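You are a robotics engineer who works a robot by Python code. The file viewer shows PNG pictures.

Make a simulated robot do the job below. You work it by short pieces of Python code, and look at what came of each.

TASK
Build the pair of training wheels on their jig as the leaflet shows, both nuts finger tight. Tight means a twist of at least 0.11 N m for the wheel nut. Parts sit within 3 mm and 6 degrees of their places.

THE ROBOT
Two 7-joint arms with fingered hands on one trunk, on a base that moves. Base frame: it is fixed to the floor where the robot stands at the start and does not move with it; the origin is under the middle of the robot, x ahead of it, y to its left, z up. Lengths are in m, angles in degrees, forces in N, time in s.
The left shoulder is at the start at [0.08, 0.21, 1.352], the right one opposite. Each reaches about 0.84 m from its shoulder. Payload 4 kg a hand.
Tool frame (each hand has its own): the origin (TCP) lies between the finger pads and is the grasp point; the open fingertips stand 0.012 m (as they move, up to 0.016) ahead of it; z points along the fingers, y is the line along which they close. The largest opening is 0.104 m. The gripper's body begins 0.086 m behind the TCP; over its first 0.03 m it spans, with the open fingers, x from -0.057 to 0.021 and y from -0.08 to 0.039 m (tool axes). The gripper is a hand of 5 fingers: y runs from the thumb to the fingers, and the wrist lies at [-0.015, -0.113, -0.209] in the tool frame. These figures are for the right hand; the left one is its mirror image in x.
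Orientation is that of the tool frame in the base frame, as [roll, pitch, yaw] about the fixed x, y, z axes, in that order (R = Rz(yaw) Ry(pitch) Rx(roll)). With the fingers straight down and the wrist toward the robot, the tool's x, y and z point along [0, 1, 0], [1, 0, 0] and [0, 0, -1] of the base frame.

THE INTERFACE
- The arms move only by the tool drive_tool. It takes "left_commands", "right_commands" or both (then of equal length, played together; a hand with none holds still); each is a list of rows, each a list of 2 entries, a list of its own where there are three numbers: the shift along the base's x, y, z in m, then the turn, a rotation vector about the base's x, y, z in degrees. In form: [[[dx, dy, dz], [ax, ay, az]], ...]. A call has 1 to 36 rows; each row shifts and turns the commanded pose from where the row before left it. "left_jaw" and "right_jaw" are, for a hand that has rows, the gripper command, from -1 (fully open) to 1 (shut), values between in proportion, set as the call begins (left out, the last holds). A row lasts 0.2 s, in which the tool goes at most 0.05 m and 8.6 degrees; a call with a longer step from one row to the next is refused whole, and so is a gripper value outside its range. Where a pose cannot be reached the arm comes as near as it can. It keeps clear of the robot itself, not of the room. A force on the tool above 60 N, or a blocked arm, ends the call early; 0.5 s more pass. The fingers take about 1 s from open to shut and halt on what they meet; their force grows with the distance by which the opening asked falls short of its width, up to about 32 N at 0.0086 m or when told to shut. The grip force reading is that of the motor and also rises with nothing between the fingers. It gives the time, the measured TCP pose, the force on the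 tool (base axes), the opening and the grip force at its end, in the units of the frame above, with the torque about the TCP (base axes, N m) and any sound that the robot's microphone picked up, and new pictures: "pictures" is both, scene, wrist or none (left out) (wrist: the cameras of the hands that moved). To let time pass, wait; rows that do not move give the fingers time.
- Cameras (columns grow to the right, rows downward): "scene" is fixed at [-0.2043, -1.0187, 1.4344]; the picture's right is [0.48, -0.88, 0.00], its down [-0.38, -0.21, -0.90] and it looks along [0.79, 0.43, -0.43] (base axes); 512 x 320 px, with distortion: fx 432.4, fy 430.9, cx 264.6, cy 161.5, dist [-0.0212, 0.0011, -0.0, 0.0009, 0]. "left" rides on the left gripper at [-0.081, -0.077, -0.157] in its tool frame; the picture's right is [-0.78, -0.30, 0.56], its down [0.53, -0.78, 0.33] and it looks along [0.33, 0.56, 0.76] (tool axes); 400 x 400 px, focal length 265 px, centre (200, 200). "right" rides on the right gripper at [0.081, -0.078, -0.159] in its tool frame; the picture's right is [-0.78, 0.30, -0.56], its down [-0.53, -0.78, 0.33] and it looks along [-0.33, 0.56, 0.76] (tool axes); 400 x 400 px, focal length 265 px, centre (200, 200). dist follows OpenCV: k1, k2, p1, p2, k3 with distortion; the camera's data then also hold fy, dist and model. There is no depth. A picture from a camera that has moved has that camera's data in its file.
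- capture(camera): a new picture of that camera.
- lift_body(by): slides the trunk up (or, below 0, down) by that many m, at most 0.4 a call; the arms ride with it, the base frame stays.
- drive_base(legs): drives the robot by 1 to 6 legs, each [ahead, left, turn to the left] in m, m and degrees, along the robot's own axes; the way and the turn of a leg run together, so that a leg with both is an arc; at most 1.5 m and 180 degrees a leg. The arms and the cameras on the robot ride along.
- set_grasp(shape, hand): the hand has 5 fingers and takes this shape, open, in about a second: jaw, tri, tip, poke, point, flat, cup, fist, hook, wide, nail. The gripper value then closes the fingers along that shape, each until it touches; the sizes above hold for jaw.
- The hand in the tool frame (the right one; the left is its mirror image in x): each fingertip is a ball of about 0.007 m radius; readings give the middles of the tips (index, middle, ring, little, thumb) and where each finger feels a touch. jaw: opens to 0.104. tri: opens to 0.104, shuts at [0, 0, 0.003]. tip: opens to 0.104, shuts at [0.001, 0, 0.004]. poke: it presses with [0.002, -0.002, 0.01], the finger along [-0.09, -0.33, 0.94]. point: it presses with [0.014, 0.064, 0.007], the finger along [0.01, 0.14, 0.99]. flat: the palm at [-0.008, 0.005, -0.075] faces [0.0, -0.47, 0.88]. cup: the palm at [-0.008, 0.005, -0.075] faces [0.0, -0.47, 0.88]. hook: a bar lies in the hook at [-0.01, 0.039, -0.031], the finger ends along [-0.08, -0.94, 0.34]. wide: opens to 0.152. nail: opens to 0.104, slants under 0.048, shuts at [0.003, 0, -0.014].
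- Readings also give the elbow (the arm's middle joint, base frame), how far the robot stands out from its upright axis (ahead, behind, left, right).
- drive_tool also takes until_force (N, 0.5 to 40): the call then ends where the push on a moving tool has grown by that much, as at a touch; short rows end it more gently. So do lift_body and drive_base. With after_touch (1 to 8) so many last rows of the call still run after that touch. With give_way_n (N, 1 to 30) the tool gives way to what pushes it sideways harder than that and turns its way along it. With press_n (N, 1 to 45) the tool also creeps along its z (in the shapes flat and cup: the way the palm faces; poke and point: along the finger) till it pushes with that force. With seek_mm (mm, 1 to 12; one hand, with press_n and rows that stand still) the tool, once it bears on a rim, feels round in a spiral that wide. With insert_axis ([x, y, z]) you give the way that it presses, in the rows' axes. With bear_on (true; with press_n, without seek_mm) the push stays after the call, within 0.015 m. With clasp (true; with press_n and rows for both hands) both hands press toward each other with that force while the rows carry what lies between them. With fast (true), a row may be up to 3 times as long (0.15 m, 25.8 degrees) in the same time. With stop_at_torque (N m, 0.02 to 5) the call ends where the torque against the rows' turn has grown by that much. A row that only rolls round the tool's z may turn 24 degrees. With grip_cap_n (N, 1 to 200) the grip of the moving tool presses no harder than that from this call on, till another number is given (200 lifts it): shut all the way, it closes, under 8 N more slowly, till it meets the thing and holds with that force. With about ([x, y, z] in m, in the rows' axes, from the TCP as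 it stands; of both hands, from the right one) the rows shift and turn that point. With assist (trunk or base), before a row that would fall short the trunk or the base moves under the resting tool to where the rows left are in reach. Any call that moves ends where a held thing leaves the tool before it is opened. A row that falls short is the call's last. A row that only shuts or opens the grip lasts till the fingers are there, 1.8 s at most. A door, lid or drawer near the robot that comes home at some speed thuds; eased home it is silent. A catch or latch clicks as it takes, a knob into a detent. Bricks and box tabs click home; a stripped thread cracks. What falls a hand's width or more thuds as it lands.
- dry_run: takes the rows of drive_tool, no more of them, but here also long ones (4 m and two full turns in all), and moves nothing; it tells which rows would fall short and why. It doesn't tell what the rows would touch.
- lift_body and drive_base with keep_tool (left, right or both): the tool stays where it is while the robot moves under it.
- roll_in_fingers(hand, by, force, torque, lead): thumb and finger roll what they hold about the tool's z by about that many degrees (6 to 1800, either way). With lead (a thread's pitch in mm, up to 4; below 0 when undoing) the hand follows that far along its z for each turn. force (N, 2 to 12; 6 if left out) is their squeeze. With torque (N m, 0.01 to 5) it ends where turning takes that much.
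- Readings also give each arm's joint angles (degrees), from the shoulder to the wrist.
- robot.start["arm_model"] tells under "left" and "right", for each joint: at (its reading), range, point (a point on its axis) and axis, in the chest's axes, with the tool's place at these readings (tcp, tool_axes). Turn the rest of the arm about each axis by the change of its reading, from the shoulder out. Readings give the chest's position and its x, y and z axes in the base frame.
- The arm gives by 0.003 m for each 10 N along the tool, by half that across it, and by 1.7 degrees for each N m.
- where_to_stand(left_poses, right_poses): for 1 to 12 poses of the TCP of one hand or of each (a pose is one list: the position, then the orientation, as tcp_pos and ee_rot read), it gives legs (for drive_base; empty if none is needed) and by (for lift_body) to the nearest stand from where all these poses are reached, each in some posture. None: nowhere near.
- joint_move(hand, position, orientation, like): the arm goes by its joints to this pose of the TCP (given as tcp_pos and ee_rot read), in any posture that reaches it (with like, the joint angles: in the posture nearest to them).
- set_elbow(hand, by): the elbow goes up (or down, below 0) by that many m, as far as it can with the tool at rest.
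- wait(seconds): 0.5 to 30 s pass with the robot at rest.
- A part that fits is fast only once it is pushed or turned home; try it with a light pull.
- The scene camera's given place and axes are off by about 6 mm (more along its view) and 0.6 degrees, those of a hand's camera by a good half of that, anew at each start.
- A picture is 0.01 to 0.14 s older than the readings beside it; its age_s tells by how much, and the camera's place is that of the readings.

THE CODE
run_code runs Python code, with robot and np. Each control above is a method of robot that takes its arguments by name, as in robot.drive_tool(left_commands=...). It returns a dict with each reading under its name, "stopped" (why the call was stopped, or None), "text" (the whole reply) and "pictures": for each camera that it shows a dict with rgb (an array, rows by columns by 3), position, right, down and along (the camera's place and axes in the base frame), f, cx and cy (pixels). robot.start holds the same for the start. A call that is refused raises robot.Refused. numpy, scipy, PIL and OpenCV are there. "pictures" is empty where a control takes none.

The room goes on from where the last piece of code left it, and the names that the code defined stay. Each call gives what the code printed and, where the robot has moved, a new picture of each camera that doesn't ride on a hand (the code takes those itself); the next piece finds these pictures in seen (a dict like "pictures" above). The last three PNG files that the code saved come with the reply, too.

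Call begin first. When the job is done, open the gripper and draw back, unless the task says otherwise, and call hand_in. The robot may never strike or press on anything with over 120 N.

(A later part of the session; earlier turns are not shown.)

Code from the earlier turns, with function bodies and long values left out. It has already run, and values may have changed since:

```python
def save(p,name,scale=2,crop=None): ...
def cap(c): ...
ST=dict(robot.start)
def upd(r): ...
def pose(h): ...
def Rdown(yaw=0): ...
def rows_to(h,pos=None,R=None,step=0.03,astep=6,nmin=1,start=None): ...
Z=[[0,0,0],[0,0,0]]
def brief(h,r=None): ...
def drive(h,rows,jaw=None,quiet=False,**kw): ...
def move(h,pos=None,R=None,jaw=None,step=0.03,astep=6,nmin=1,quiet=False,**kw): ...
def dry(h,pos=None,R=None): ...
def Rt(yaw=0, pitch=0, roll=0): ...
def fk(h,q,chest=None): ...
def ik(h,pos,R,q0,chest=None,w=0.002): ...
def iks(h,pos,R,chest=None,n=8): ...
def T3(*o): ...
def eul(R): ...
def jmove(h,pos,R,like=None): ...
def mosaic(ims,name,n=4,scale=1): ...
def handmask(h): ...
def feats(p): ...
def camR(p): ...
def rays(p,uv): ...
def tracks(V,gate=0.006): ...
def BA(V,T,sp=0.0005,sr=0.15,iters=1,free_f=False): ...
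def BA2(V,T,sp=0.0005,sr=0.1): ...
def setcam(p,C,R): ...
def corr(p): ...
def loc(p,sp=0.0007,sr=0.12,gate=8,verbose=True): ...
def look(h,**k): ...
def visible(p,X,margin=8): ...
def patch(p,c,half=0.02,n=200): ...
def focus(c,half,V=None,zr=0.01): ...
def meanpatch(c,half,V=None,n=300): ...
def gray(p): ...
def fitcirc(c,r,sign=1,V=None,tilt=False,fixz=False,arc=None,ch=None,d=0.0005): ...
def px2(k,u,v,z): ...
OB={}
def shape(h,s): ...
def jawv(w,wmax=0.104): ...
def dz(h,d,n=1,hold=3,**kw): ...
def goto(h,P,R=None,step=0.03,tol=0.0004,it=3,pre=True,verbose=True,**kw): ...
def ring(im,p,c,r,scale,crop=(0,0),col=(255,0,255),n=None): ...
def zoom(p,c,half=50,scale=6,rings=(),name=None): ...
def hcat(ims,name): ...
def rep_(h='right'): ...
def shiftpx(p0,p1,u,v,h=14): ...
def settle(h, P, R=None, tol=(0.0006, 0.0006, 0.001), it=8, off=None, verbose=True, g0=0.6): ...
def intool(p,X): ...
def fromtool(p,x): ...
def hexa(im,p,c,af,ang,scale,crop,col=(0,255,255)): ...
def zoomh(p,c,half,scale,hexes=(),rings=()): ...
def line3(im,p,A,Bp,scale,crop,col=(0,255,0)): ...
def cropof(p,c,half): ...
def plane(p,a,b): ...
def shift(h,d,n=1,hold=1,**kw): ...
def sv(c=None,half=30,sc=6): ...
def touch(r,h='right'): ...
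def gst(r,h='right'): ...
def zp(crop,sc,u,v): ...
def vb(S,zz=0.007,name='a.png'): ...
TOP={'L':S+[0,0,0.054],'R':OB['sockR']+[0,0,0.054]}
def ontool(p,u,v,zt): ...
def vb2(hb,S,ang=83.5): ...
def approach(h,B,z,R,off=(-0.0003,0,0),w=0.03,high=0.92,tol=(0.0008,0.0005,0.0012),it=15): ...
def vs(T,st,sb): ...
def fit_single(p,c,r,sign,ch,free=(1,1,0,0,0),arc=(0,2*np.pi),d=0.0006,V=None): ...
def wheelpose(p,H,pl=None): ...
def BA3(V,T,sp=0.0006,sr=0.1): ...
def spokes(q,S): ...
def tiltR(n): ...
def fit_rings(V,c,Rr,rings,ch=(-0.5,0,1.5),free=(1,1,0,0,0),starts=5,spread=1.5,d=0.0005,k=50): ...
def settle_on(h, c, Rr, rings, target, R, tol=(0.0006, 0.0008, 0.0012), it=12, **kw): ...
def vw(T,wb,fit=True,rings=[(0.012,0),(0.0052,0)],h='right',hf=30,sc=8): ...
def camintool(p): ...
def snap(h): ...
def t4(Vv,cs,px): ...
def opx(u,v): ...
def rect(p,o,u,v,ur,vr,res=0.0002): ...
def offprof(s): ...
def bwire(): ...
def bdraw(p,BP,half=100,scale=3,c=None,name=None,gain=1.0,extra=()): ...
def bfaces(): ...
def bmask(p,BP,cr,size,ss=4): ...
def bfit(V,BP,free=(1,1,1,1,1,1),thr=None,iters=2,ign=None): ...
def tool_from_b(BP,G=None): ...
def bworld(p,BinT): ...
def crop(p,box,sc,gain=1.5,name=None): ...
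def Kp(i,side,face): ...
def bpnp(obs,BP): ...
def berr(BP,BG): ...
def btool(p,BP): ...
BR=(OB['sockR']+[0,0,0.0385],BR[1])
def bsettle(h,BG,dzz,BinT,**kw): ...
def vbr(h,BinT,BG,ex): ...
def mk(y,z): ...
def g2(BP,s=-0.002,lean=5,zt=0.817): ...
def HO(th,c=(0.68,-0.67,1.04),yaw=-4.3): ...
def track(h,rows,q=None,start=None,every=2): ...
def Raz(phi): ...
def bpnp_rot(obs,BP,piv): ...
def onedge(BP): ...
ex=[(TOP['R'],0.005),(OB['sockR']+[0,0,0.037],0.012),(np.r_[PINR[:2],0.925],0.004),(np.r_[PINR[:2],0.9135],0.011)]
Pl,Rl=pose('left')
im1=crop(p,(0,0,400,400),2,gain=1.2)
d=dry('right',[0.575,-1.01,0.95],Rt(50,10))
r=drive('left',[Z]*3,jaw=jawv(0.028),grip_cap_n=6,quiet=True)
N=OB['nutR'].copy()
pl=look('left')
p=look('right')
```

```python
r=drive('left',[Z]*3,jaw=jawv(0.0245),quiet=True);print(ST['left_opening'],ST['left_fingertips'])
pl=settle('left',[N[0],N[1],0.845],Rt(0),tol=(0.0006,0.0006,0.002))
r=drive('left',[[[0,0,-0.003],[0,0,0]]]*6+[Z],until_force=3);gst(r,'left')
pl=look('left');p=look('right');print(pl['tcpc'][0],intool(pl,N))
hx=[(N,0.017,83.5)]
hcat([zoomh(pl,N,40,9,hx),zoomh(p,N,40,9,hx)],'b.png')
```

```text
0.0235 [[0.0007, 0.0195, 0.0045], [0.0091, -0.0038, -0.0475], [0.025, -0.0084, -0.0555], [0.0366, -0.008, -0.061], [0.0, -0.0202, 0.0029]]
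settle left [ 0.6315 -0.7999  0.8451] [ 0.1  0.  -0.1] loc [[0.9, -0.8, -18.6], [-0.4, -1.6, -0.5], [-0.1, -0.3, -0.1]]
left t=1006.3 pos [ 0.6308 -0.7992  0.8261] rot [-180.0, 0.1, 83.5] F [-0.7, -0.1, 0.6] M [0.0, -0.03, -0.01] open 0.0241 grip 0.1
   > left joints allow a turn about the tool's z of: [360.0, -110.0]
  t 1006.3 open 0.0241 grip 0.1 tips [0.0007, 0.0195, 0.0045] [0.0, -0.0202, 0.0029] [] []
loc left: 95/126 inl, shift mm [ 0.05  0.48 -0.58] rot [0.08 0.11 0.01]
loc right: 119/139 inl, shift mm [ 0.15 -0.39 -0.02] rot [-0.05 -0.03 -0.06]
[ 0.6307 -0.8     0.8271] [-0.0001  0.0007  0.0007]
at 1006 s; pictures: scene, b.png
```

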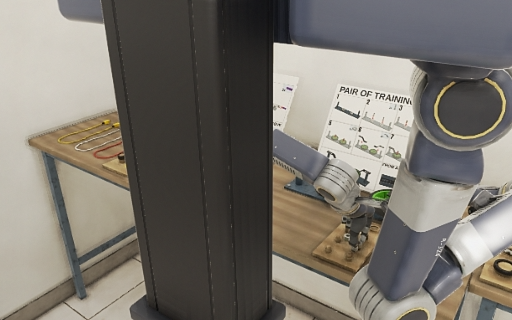

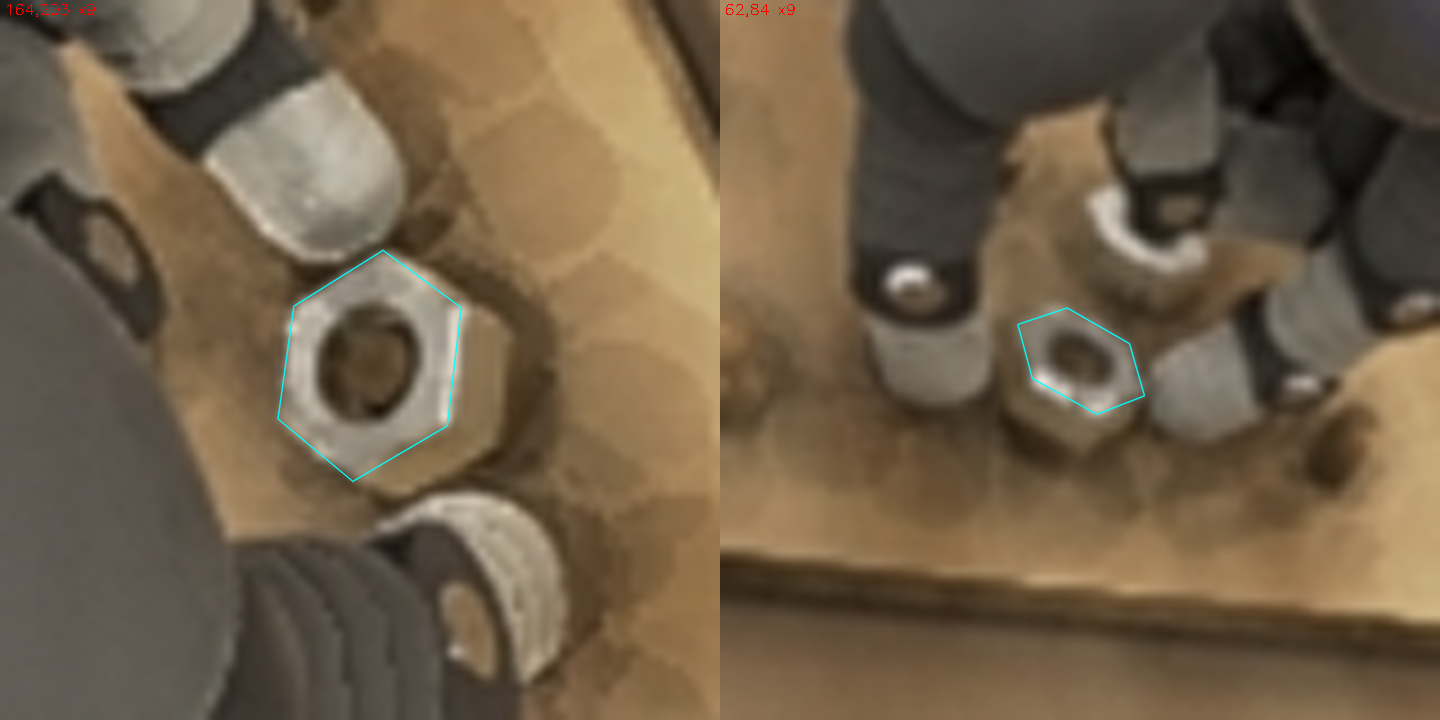

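```python
r=shift('left',[0.0005,0,-0.001],1,hold=1,quiet=True)
r=drive('left',[Z]*4,jaw=1,grip_cap_n=7);gst(r,'left')
pl=look('left');p=look('right');im0=[zoomh(pl,N,40,6,hx),zoomh(p,N,40,6,hx)];NinT=intool(pl,N);print(NinT)
if not r['stopped'] and ST['left_opening']>0.012:
    r=dz('left',0.016,8,hold=1,until_force=4);gst(r,'left')
pl=look('left');p=look('right');Nn=fromtool(pl,NinT);hx=[(Nn,0.017,83.5)]
hcat(im0+[zoomh(pl,Nn,40,6,hx),zoomh(p,Nn,40,6,hx)],'b.png')
```

```text
left t=1009.0 pos [ 0.6312 -0.8017  0.8262] rot [-180.0, 0.1, 83.5] F [0.4, 0.4, 0.4] M [0.01, 0.02, -0.04] open 0.0123 grip 6.9
   > left_mean force: [0.18, -0.13, 0.03]
   > left_touch: [[-0.0018, 0.009, 0.0045], -, -, -, [-0.0007, -0.0076, 0.0034]]
   > right_mean force: [-0.04, -0.14, -0.06]
   > left joints allow a turn about the tool's z of: [360.0, -120.0]
  t 1009.0 open 0.0123 grip 6.9 tips [-0.0011, 0.0137, 0.004] [-0.0007, -0.0126, 0.0027] ['left_touch: [[-0.0018, 0.009, 0.0045], -, -, -, [-0.0007, -0.0076, 0.0034]]'] ['left_mean force: [0.18, -0.13, 0.03]']
loc left: 126/162 inl, shift mm [-0.28  0.11 -0.25] rot [ 0.06  0.06 -0.01]
loc right: 117/132 inl, shift mm [ 0.14 -0.31 -0.09] rot [-0.07 -0.04 -0.06]
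[-0.      0.0003 -0.0006]
left t=1011.2 pos [ 0.6313 -0.8005  0.8417] rot [-180.0, 0.1, 83.6] F [-0.3, -0.1, 0.0] M [0.03, 0.03, -0.02] open 0.0123 grip 7.3
   > left_touch: [[-0.0005, 0.0081, 0.004], -, -, -, [-0.0002, -0.008, 0.0031]]
   > left joints allow a turn about the tool's z of: [80.0, -110.0]
  t 1011.2 open 0.0123 grip 7.3 tips [-0.0011, 0.0137, 0.004] [-0.0007, -0.0126, 0.0027] ['left_touch: [[-0.0005, 0.0081, 0.004], -, -, -, [-0.0002, -0.008, 0.0031]]'] []
loc left: 140/177 inl, shift mm [-0.04  1.14 -0.4 ] rot [0.12 0.05 0.08]
loc right: 118/135 inl, shift mm [ 0.28 -0.13 -0.1 ] rot [-0.07 -0.04 -0.07]
at 1011 s; pictures: scene, b.png
```

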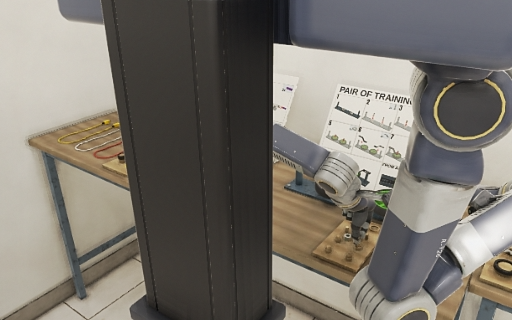

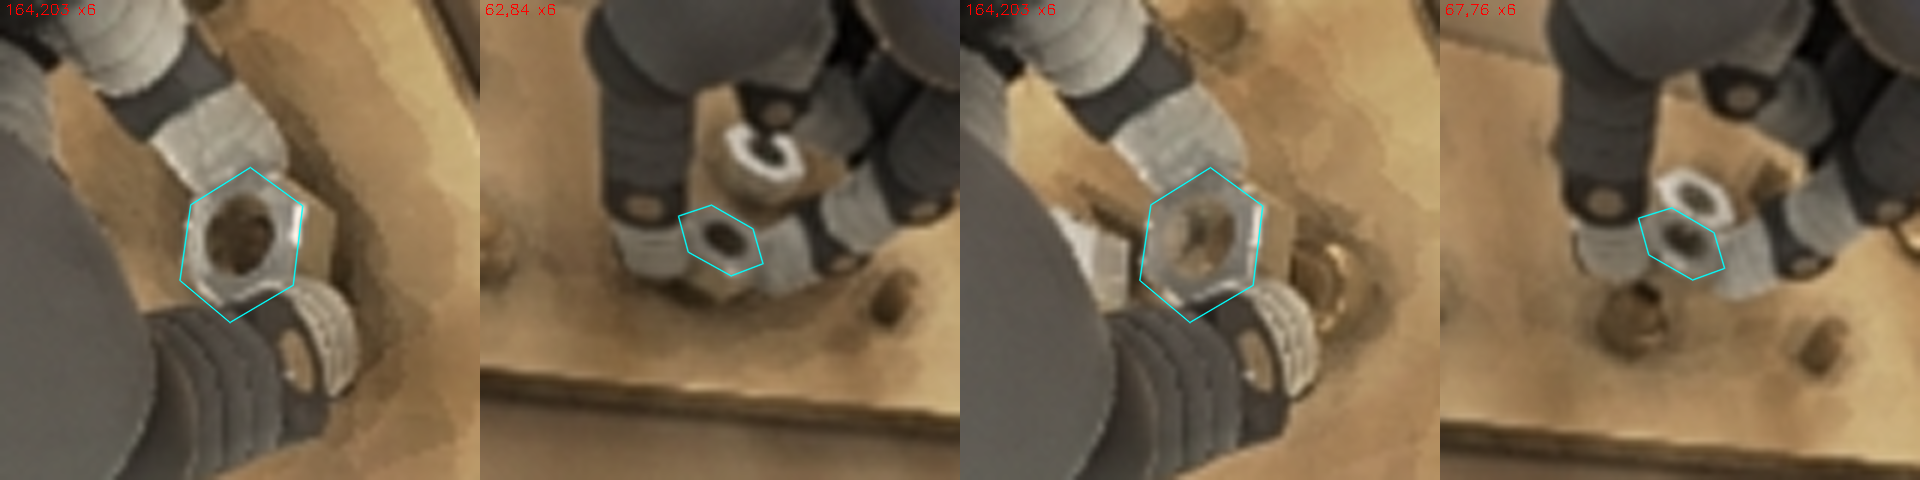

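```python
T=TOP['R'].copy()
r=dz('left',0.08,6,hold=0,quiet=True)
r=move('left',[T[0]-0.01,T[1],0.93],Rt(0),step=0.02);r=move('left',[T[0],T[1],0.905],Rt(0),step=0.01);gst(r,'left');print(ST['left_joint angles'],ST['left_elbow'])
d=dry('right',[0.68,-1.0,0.96],Rt(45,18))
if 'every row' in d['text']: move('right',[0.68,-1.0,0.96],Rt(45,18));print(ST['right_joint angles'],ST['right_elbow'])
pl=look('left');p=look('right');Nn=fromtool(pl,NinT);hx=[(Nn,0.017,83.5)];rg=[(T,0.005),(Nn,0.005)]
hcat([crop(pl,(0,0,400,400),2,gain=1.2),crop(p,(0,0,400,400),2,gain=1.2)],'a.png')
hcat([zoomh(pl,Nn-[0,0,0.01],45,9,hx,rg),zoomh(p,Nn-[0,0,0.01],45,9,hx,rg)],'b.png')
```

```text
left t=1015.3 pos [ 0.8155 -0.8305  0.9294] rot [-179.9, 0.1, 83.5] F [-1.2, 0.3, 0.7] M [0.03, -0.03, 0.0] open 0.0123 grip 6.8
   > left_touch: [[-0.001, 0.0086, 0.0038], -, -, -, [0.0002, -0.0078, 0.0027]]
   > left joints allow a turn about the tool's z of: [110.0, -80.0]
left t=1016.3 pos [ 0.8273 -0.8278  0.9045] rot [-179.9, 0.1, 83.6] F [-0.7, 0.3, -0.8] M [0.01, 0.01, 0.0] open 0.0129 grip 7.5
   > left_touch: [[-0.0014, 0.0087, 0.0042], -, -, -, [-0.0009, -0.0079, 0.0038]]
   > left joints allow a turn about the tool's z of: [100.0, -70.0]
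  t 1016.3 open 0.0129 grip 7.5 tips [-0.0011, 0.0137, 0.004] [-0.0011, -0.014, 0.0029] ['left_touch: [[-0.0014, 0.0087, 0.0042], -, -, -, [-0.0009, -0.0079, 0.0038]]'] []
[7.6, 64.6, -91.7, 65.4, 31.5, -61.8, 71.2] [0.6056, -0.5265, 1.1687]
every row is in reach
right fingertips at the last pose, as now bent (base frame): [[0.689, -0.981, 0.96], [0.7, -0.996, 0.96], [0.677, -1.034, 1.008], [0.681, -1.045, 1.014], [0.666, -1.01, 0.949]]
right t=1017.6 pos [ 0.6815 -0.9987  0.9584] rot [162.0, -0.3, 128.3] F [0.4, -0.6, 0.6] M [0.03, 0.01, -0.02] open 0.0214 grip 0.0
   > left_touch: [[-0.0013, 0.0094, 0.0041], -, -, -, [-0.0006, -0.0075, 0.0027]]
   > right joints allow a turn about the tool's z of: [120.0, -180.0]
[61.0, 8.1, -39.5, 105.0, 52.9, -81.6, -56.7] [0.304, -1.0086, 0.9964]
loc left: 70/103 inl, shift mm [-0.62  0.3  -0.42] rot [0.04 0.11 0.03]
loc right: 60/74 inl, shift mm [ 1.23  0.06 -0.54] rot [-0.17  0.02  0.02]
at 1018 s; pictures: scene, a.png, b.png
```

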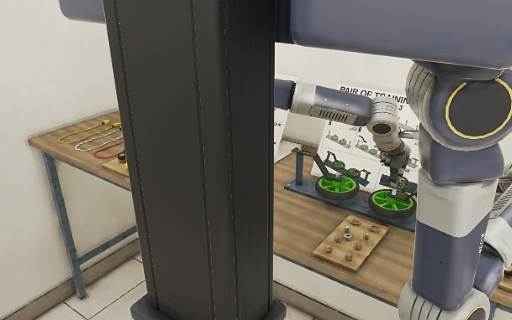

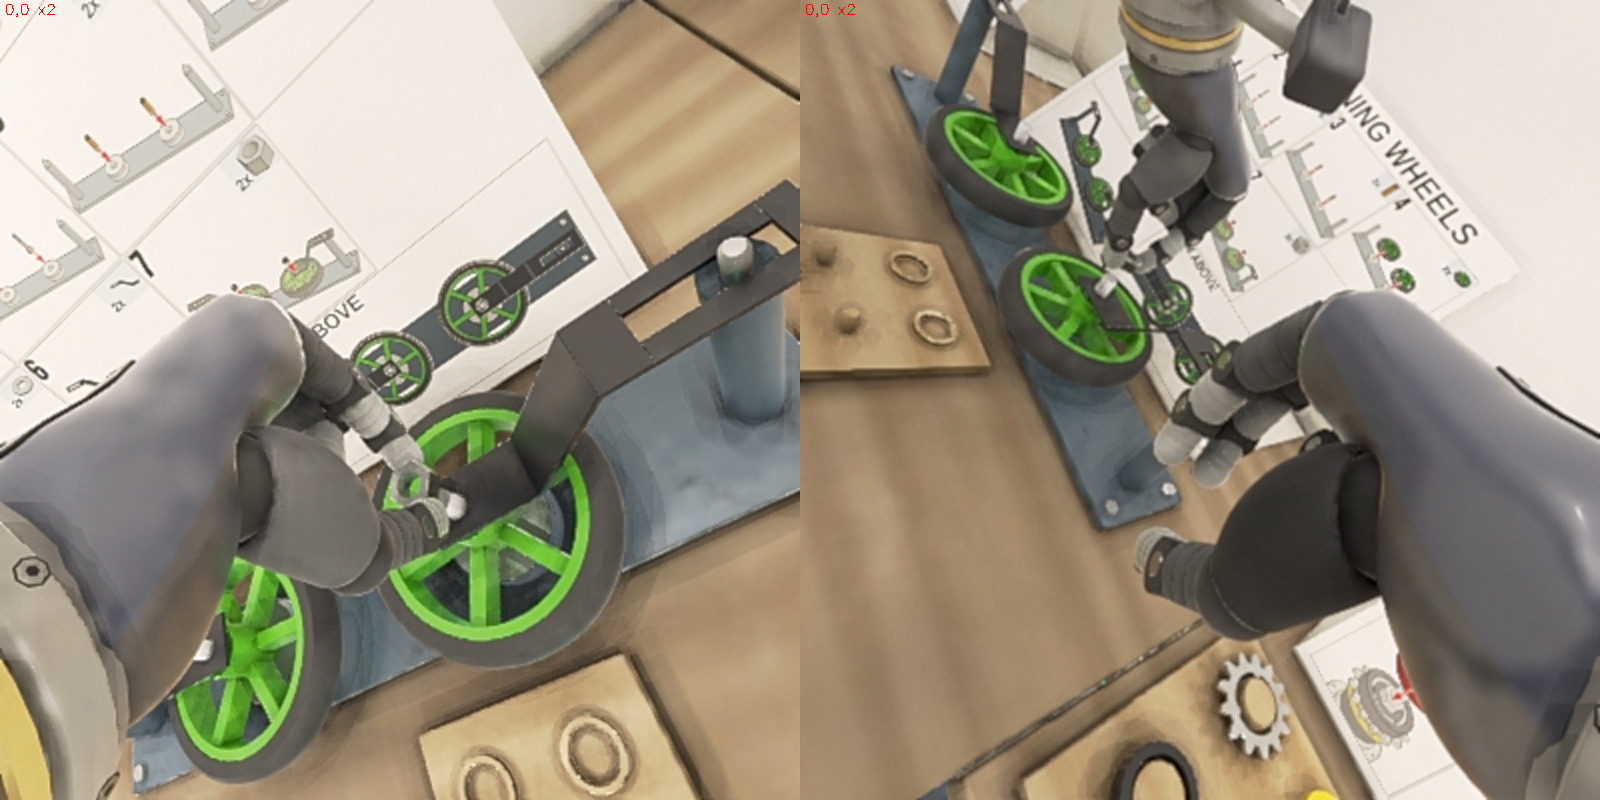

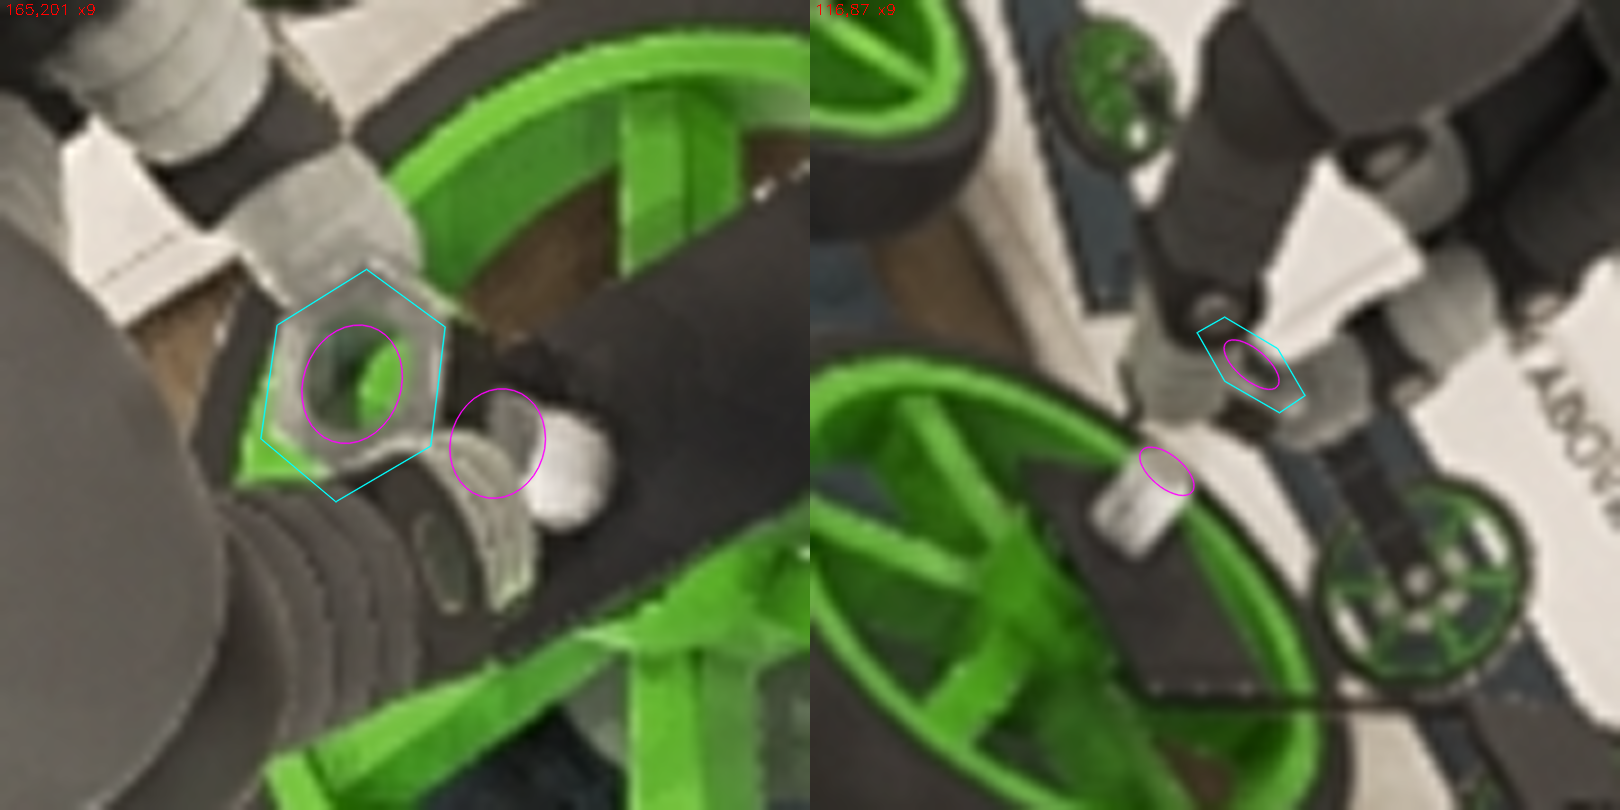

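```python
offN=np.array([-0.0001,0.0005,0.0084])
pl=settle('left',T+[0,0,0.0025],Rt(0),tol=(0.0004,0.0004,0.001),off=offN,it=10)
def vn(h,NinT,T,sc=9,hf=40,ang=83.5):
    o='right' if h=='left' else 'left'
    q=look(h,verbose=False);q2=look(o,verbose=False);Nn=fromtool(q,NinT);print('nut top(model) - bolt tip mm',np.round((Nn-T)*1000,1))
    hx=[(Nn,0.017,ang)];rg=[(T,0.005)]
    hcat([zoomh(q,T,hf,sc,hx,rg),zoomh(q2,T,hf//2+5,sc*hf/(hf//2+5),hx,rg)],'b.png');return q,q2
r=drive('left',[Z]*4,press_n=2);gst(r,'left')
pl,p=vn('left',NinT,T)
```

```text
settle left [ 0.8257 -0.8284  0.8909] [ 0.1  0.1 -0. ] loc [[-0.6, 0.0, -12.6], [0.2, -0.8, -0.9], [0.4, -0.6, -0.3], [0.3, -0.8, -0.6], [0.9, -0.8, 0.9], [0.7, -0.3, -0.3], [0.6, -0.2, -0.1], [-0.5, 0.4, 0.0], [-0.4, 0.4, -0.2], [0.1, -0.0, 0.4]]
left t=1025.9 pos [ 0.8266 -0.8289  0.8875] rot [-180.0, 0.1, 83.5] F [0.6, 0.0, -0.1] M [0.01, -0.01, -0.01] open 0.0108 grip 6.9
   > left_mean force: [0.15, -0.24, 0.08]
   > left_touch: [[0.0002, 0.0091, 0.0032], -, -, -, [0.0003, -0.0079, 0.0034]]
   > right_mean force: [0.19, 0.08, -0.24]
   > left joints allow a turn about the tool's z of: [40.0, -70.0]
  t 1025.9 open 0.0108 grip 6.9 tips [0.0003, 0.0132, 0.0045] [-0.0003, -0.0137, 0.0024] ['left_touch: [[0.0002, 0.0091, 0.0032], -, -, -, [0.0003, -0.0079, 0.0034]]'] ['left_mean force: [0.15, -0.24, 0.08]']
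nut top(model) - bolt tip mm [ 0.2 -0.3  7.6]
at 1026 s; pictures: scene, b.png
```

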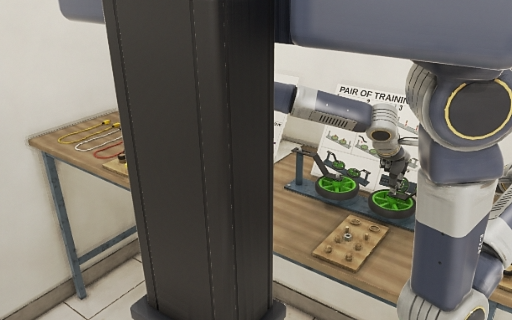

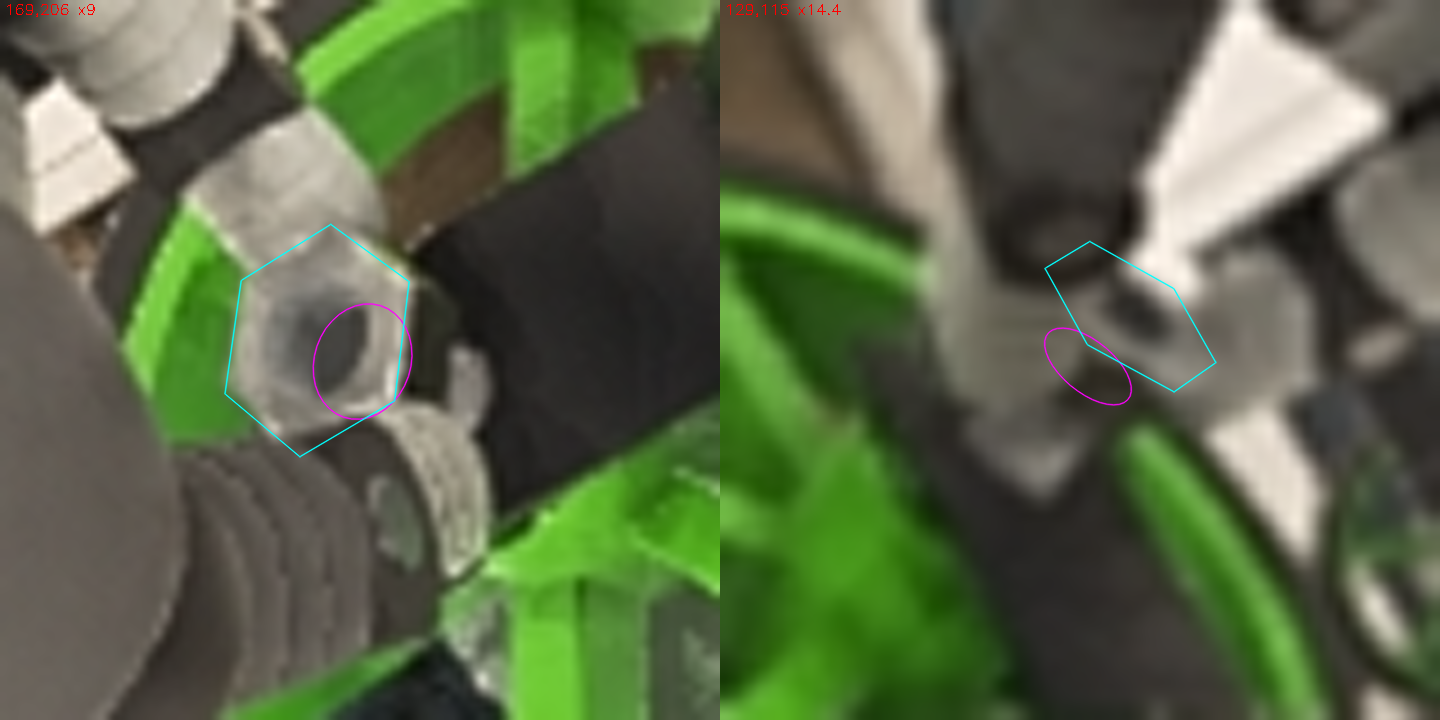

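```python
r=drive('left',[Z]*6,press_n=2.5);gst(r,'left');print(r['text'][-600:])
pl,p=vn('left',NinT,T)
```

```text
left t=1027.4 pos [ 0.8259 -0.8293  0.8807] rot [-180.0, 0.1, 83.5] F [0.8, 0.9, -0.4] M [-0.01, -0.02, -0.01] open 0.0109 grip 6.9
   > left_mean force: [0.3, 0.42, -0.02]
   > left_touch: [[-0.0006, 0.0092, 0.0046], -, -, -, [0.0006, -0.0082, 0.0029]]
   > right_mean force: [0.09, 0.01, -0.14]
   > left joints allow a turn about the tool's z of: [40.0, -70.0]
  t 1027.4 open 0.0109 grip 6.9 tips [0.0003, 0.0132, 0.0045] [-0.0003, -0.0137, 0.0024] ['left_touch: [[-0.0006, 0.0092, 0.0046], -, -, -, [0.0006, -0.0082, 0.0029]]'] ['left_mean force: [0.3, 0.42, -0.02]']
right_shape: tri
right_fingertips: [[0.0092, 0.0171, 0.0044], [-0.009, 0.0174, 0.0039], [-0.0252, -0.007, -0.0551], [-0.0362, -0.0082, -0.0618], [-0.0008, -0.0193, 0.003]]
right_joint angles: [61.1, 8.0, -39.4, 105.1, 52.9, -81.6, -56.8]
right_elbow: [0.3049, -1.0066, 0.9976]
left joints allow a turn about the tool's z of: [40.0, -70.0]
trunk travel left (down, up): [-0.671, 0.169]
robot x, y, heading: [0.2401, -0.762, -4.5]
stands out: [0.633, 0.27, 0.323, 0.391]
chest position: [0.243, -0.7626, 1.2951]
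chest axes: [[0.9971, -0.0762, -0.0025], [0.0762, 0.9971, 0.0005], [0.0025, -0.0007, 1.0]]
nut top(model) - bolt tip mm [0.1 0.1 1.6]
at 1027 s; pictures: scene, b.png
```

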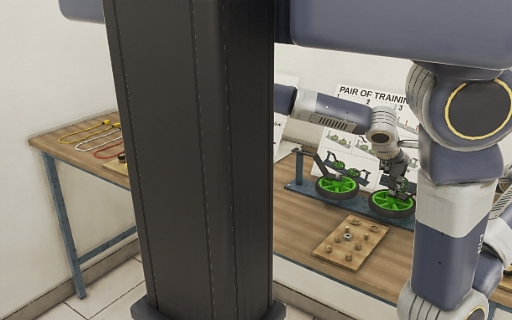

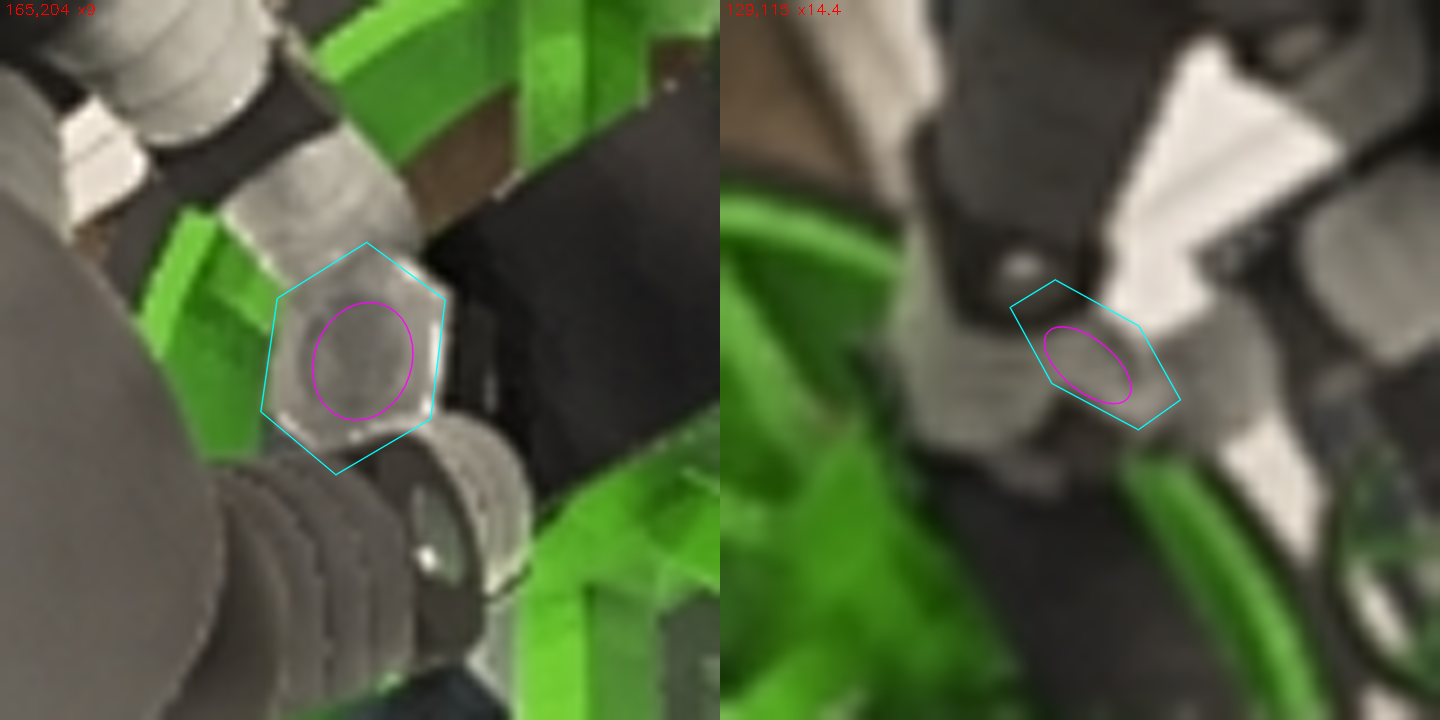

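```python
r=drive('left',[Z]*5,press_n=2.5);gst(r,'left')
pl,p=vn('left',NinT,T)
```

```text
left t=1028.6 pos [ 0.8251 -0.829   0.8802] rot [179.9, 0.1, 83.5] F [-0.2, 1.3, 3.0] M [-0.01, 0.0, -0.02] open 0.0110 grip 6.9
   > left_mean force: [0.29, 0.7, 1.27]
   > left_touch: [[-0.0005, 0.0098, 0.0037], -, -, -, [0.0001, -0.0073, 0.0027]]
   > right_mean force: [-0.61, 0.21, 0.08]
   > left joints allow a turn about the tool's z of: [40.0, -70.0]
  t 1028.6 open 0.011 grip 6.9 tips [0.0003, 0.0132, 0.0045] [-0.0003, -0.0137, 0.0024] ['left_touch: [[-0.0005, 0.0098, 0.0037], -, -, -, [0.0001, -0.0073, 0.0027]]'] ['left_mean force: [0.29, 0.7, 1.27]']
nut top(model) - bolt tip mm [-0.5  0.2  0. ]
at 1029 s; pictures: scene, b.png
```

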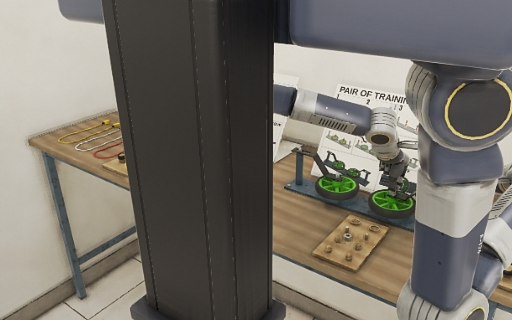

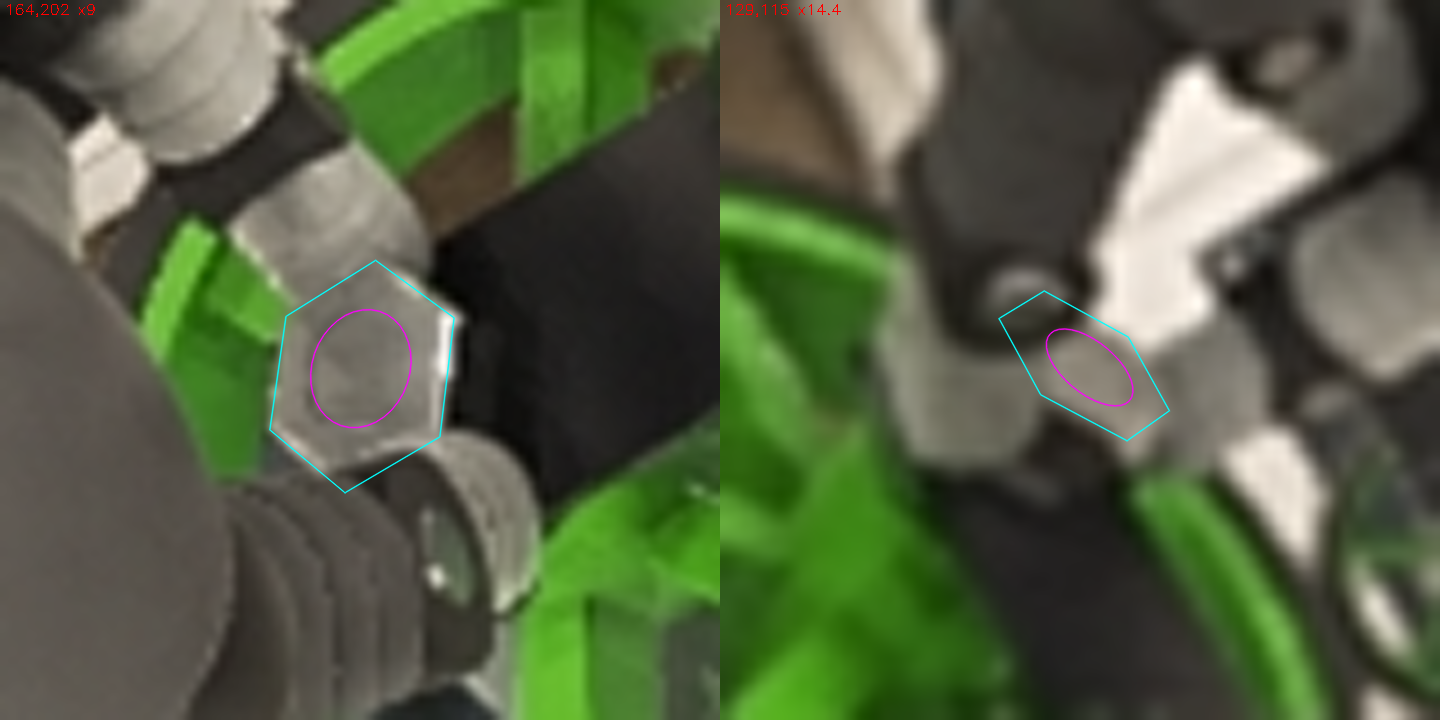

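```python
r=upd(robot.roll_in_fingers(hand='left',by=360,force=6,torque=0.15,lead=1.5));brief('left',r);gst(r,'left')
pl,p=vn('left',NinT,T)
```

```text
left t=1049.1 pos [ 0.8256 -0.8289  0.878 ] rot [180.0, -0.3, 83.1] F [0.3, -0.4, -0.4] M [0.0, -0.02, -0.01] open 0.0221 grip 0.0
   > fingers rolled: 359.0
   > strokes: 10
  t 1049.1 open 0.0221 grip 0.0 tips [-0.0017, 0.0169, 0.0043] [0.0005, -0.0181, 0.0027] [] []
nut top(model) - bolt tip mm [-0.4  0.1 -2.4]
at 1049 s; pictures: scene, b.png
```

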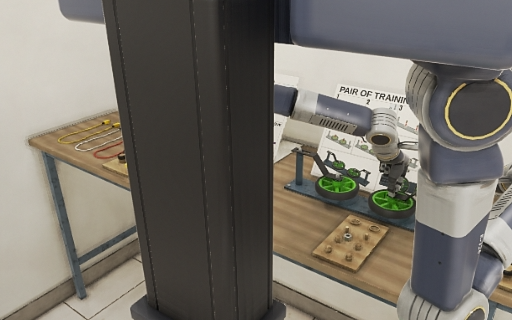

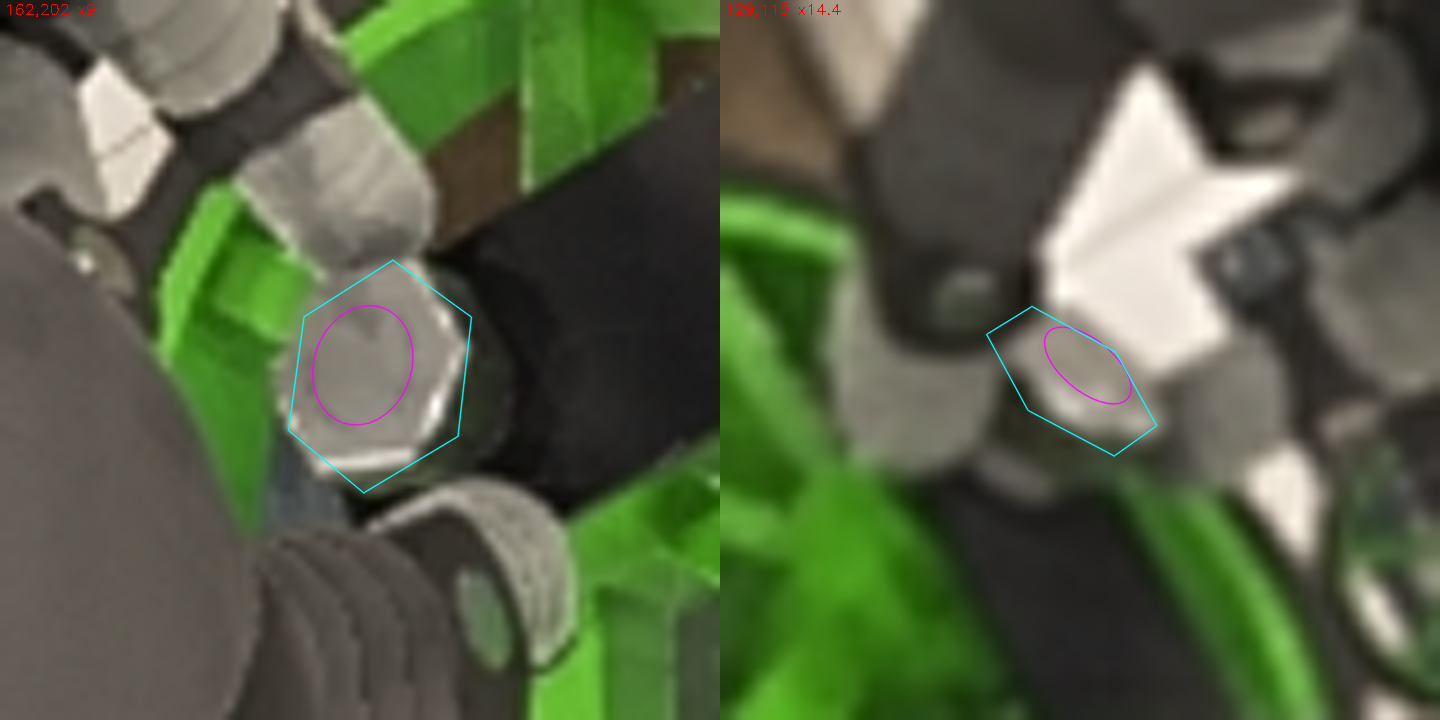

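```python
r=upd(robot.roll_in_fingers(hand='left',by=540,force=6,torque=0.15,lead=0.3));brief('left',r);gst(r,'left')
def vn2(h,T,zs,ang,sc=12,hf=30):
    o='right' if h=='left' else 'left'
    q=look(h,verbose=False);q2=look(o,verbose=False);print('tcp',fromtool(q,[0,0,0])-T)
    hx=[(T+[0,0,z],0.017,ang) for z in zs];rg=[(T,0.005)]
    hcat([zoomh(q,T-[0,0,0.005],hf,sc,hx,rg),zoomh(q2,T-[0,0,0.005],hf*2//3,sc*1.5,hx,rg)],'b.png');return q,q2
pl,p=vn2('left',T,[],83.5)
```

```text
left t=1075.0 pos [ 0.8254 -0.8261  0.8802] rot [179.9, -0.7, 118.7] F [0.1, 1.9, 0.0] M [0.04, -0.02, 0.02] open 0.0001 grip 4.1 STOP: the grip shut on nothing
   > left_mean force: [-0.22, 2.52, 1.22]
   > right_mean force: [0.06, 0.0, -0.03]
   > fingers rolled: 92.0
   > strokes: 3
  t 1075.0 open 0.0001 grip 4.1 tips [-0.0023, 0.0029, 0.0036] [0.0, -0.008, 0.0023] [] ['left_mean force: [-0.22, 2.52, 1.22]']
tcp [-0.0015  0.0031 -0.0001]
at 1075 s; pictures: scene, b.png
```

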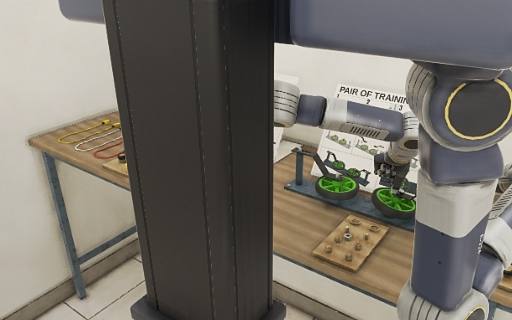

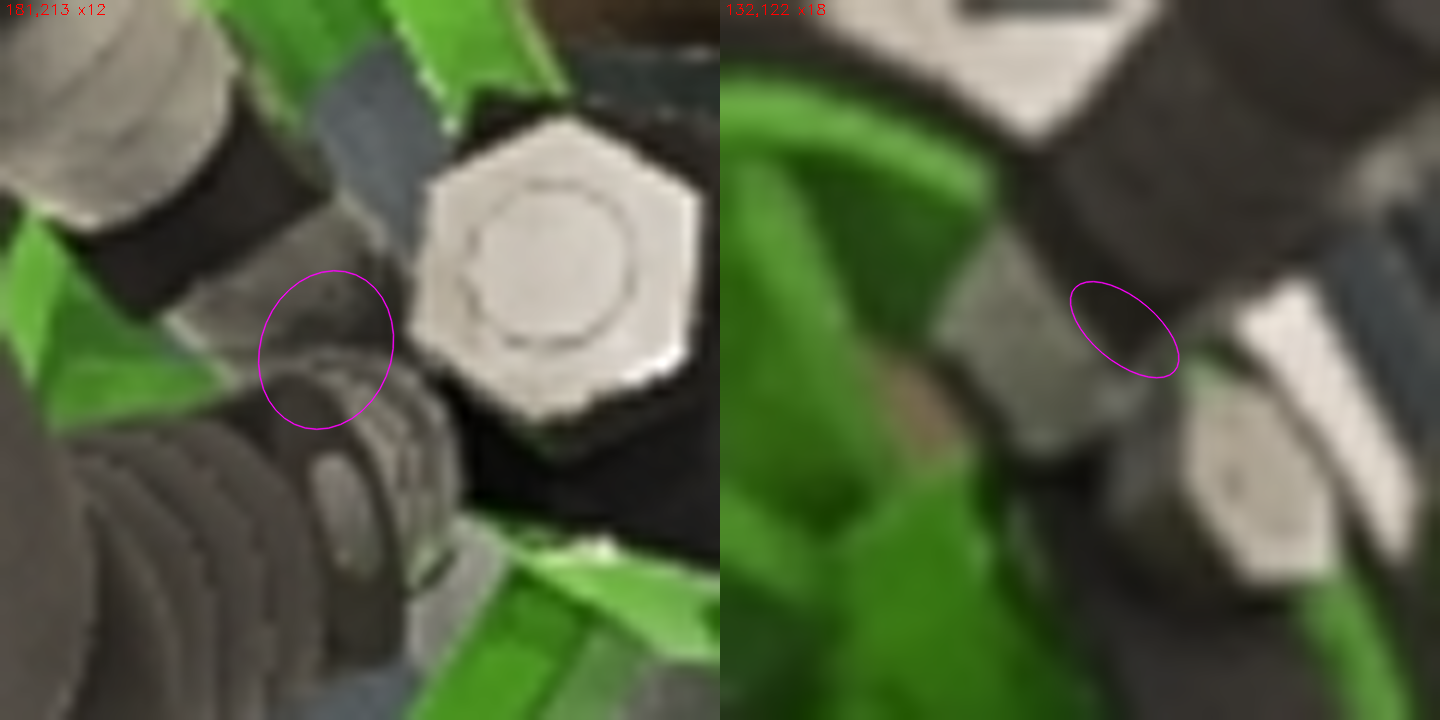

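```python
print(r['text'][:1500])
hcat([crop(pl,(100,100,400,400),3,gain=1.4),crop(p,(70,40,270,240),4.5,gain=1.4)],'a.png')
save(cap('scene'),'b.png',scale=5,crop=(290,110,470,250))
```

```text
t: 1075.0
left_tcp_pos: [0.8254, -0.8261, 0.8802]
left_ee_rot: [179.9, -0.7, 118.7]
left_ft_force: [0.1, 1.9, 0.0]
left_mean force: [-0.22, 2.52, 1.22]
left_moment: [0.04, -0.02, 0.02]
left_opening: 0.0001
left_finger_force: 4.1
left_shape: tip
left_fingertips: [[-0.0023, 0.0029, 0.0036], [0.008, -0.0017, -0.0588], [0.0253, -0.0051, -0.0662], [0.0365, -0.0057, -0.0711], [0.0, -0.008, 0.0023]]
left_joint angles: [-9.1, 60.4, -79.3, 47.9, 23.1, -81.0, 97.5]
left_elbow: [0.5912, -0.5982, 1.1444]
right_tcp_pos: [0.6797, -0.9998, 0.9588]
right_ee_rot: [161.8, -0.2, 128.3]
right_ft_force: [0.3, 0.2, 0.4]
right_mean force: [0.06, 0.0, -0.03]
right_moment: [0.0, 0.02, 0.01]
right_opening: 0.0214
right_finger_force: 0.1
right_shape: tri
right_fingertips: [[0.0092, 0.0171, 0.0044], [-0.009, 0.0174, 0.0039], [-0.0252, -0.007, -0.0551], [-0.0362, -0.0082, -0.0618], [-0.0008, -0.0193, 0.003]]
right_joint angles: [61.1, 8.0, -39.4, 105.1, 52.9, -81.6, -56.8]
right_elbow: [0.3049, -1.0066, 0.9976]
trunk travel left (down, up): [-0.671, 0.169]
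robot x, y, heading: [0.2401, -0.762, -4.5]
stands out: [0.633, 0.27, 0.283, 0.391]
chest position: [0.243, -0.7628, 1.2951]
chest axes: [[0.9971, -0.0764, -0.0025], [0.0764, 0.9971, 0.0006], [0.0024, -0.0008, 1.0]]
fingers rolled: 92.0
strokes: 3
stopped: the grip shut on nothing
at 1075 s; pictures: a.png, b.png
```

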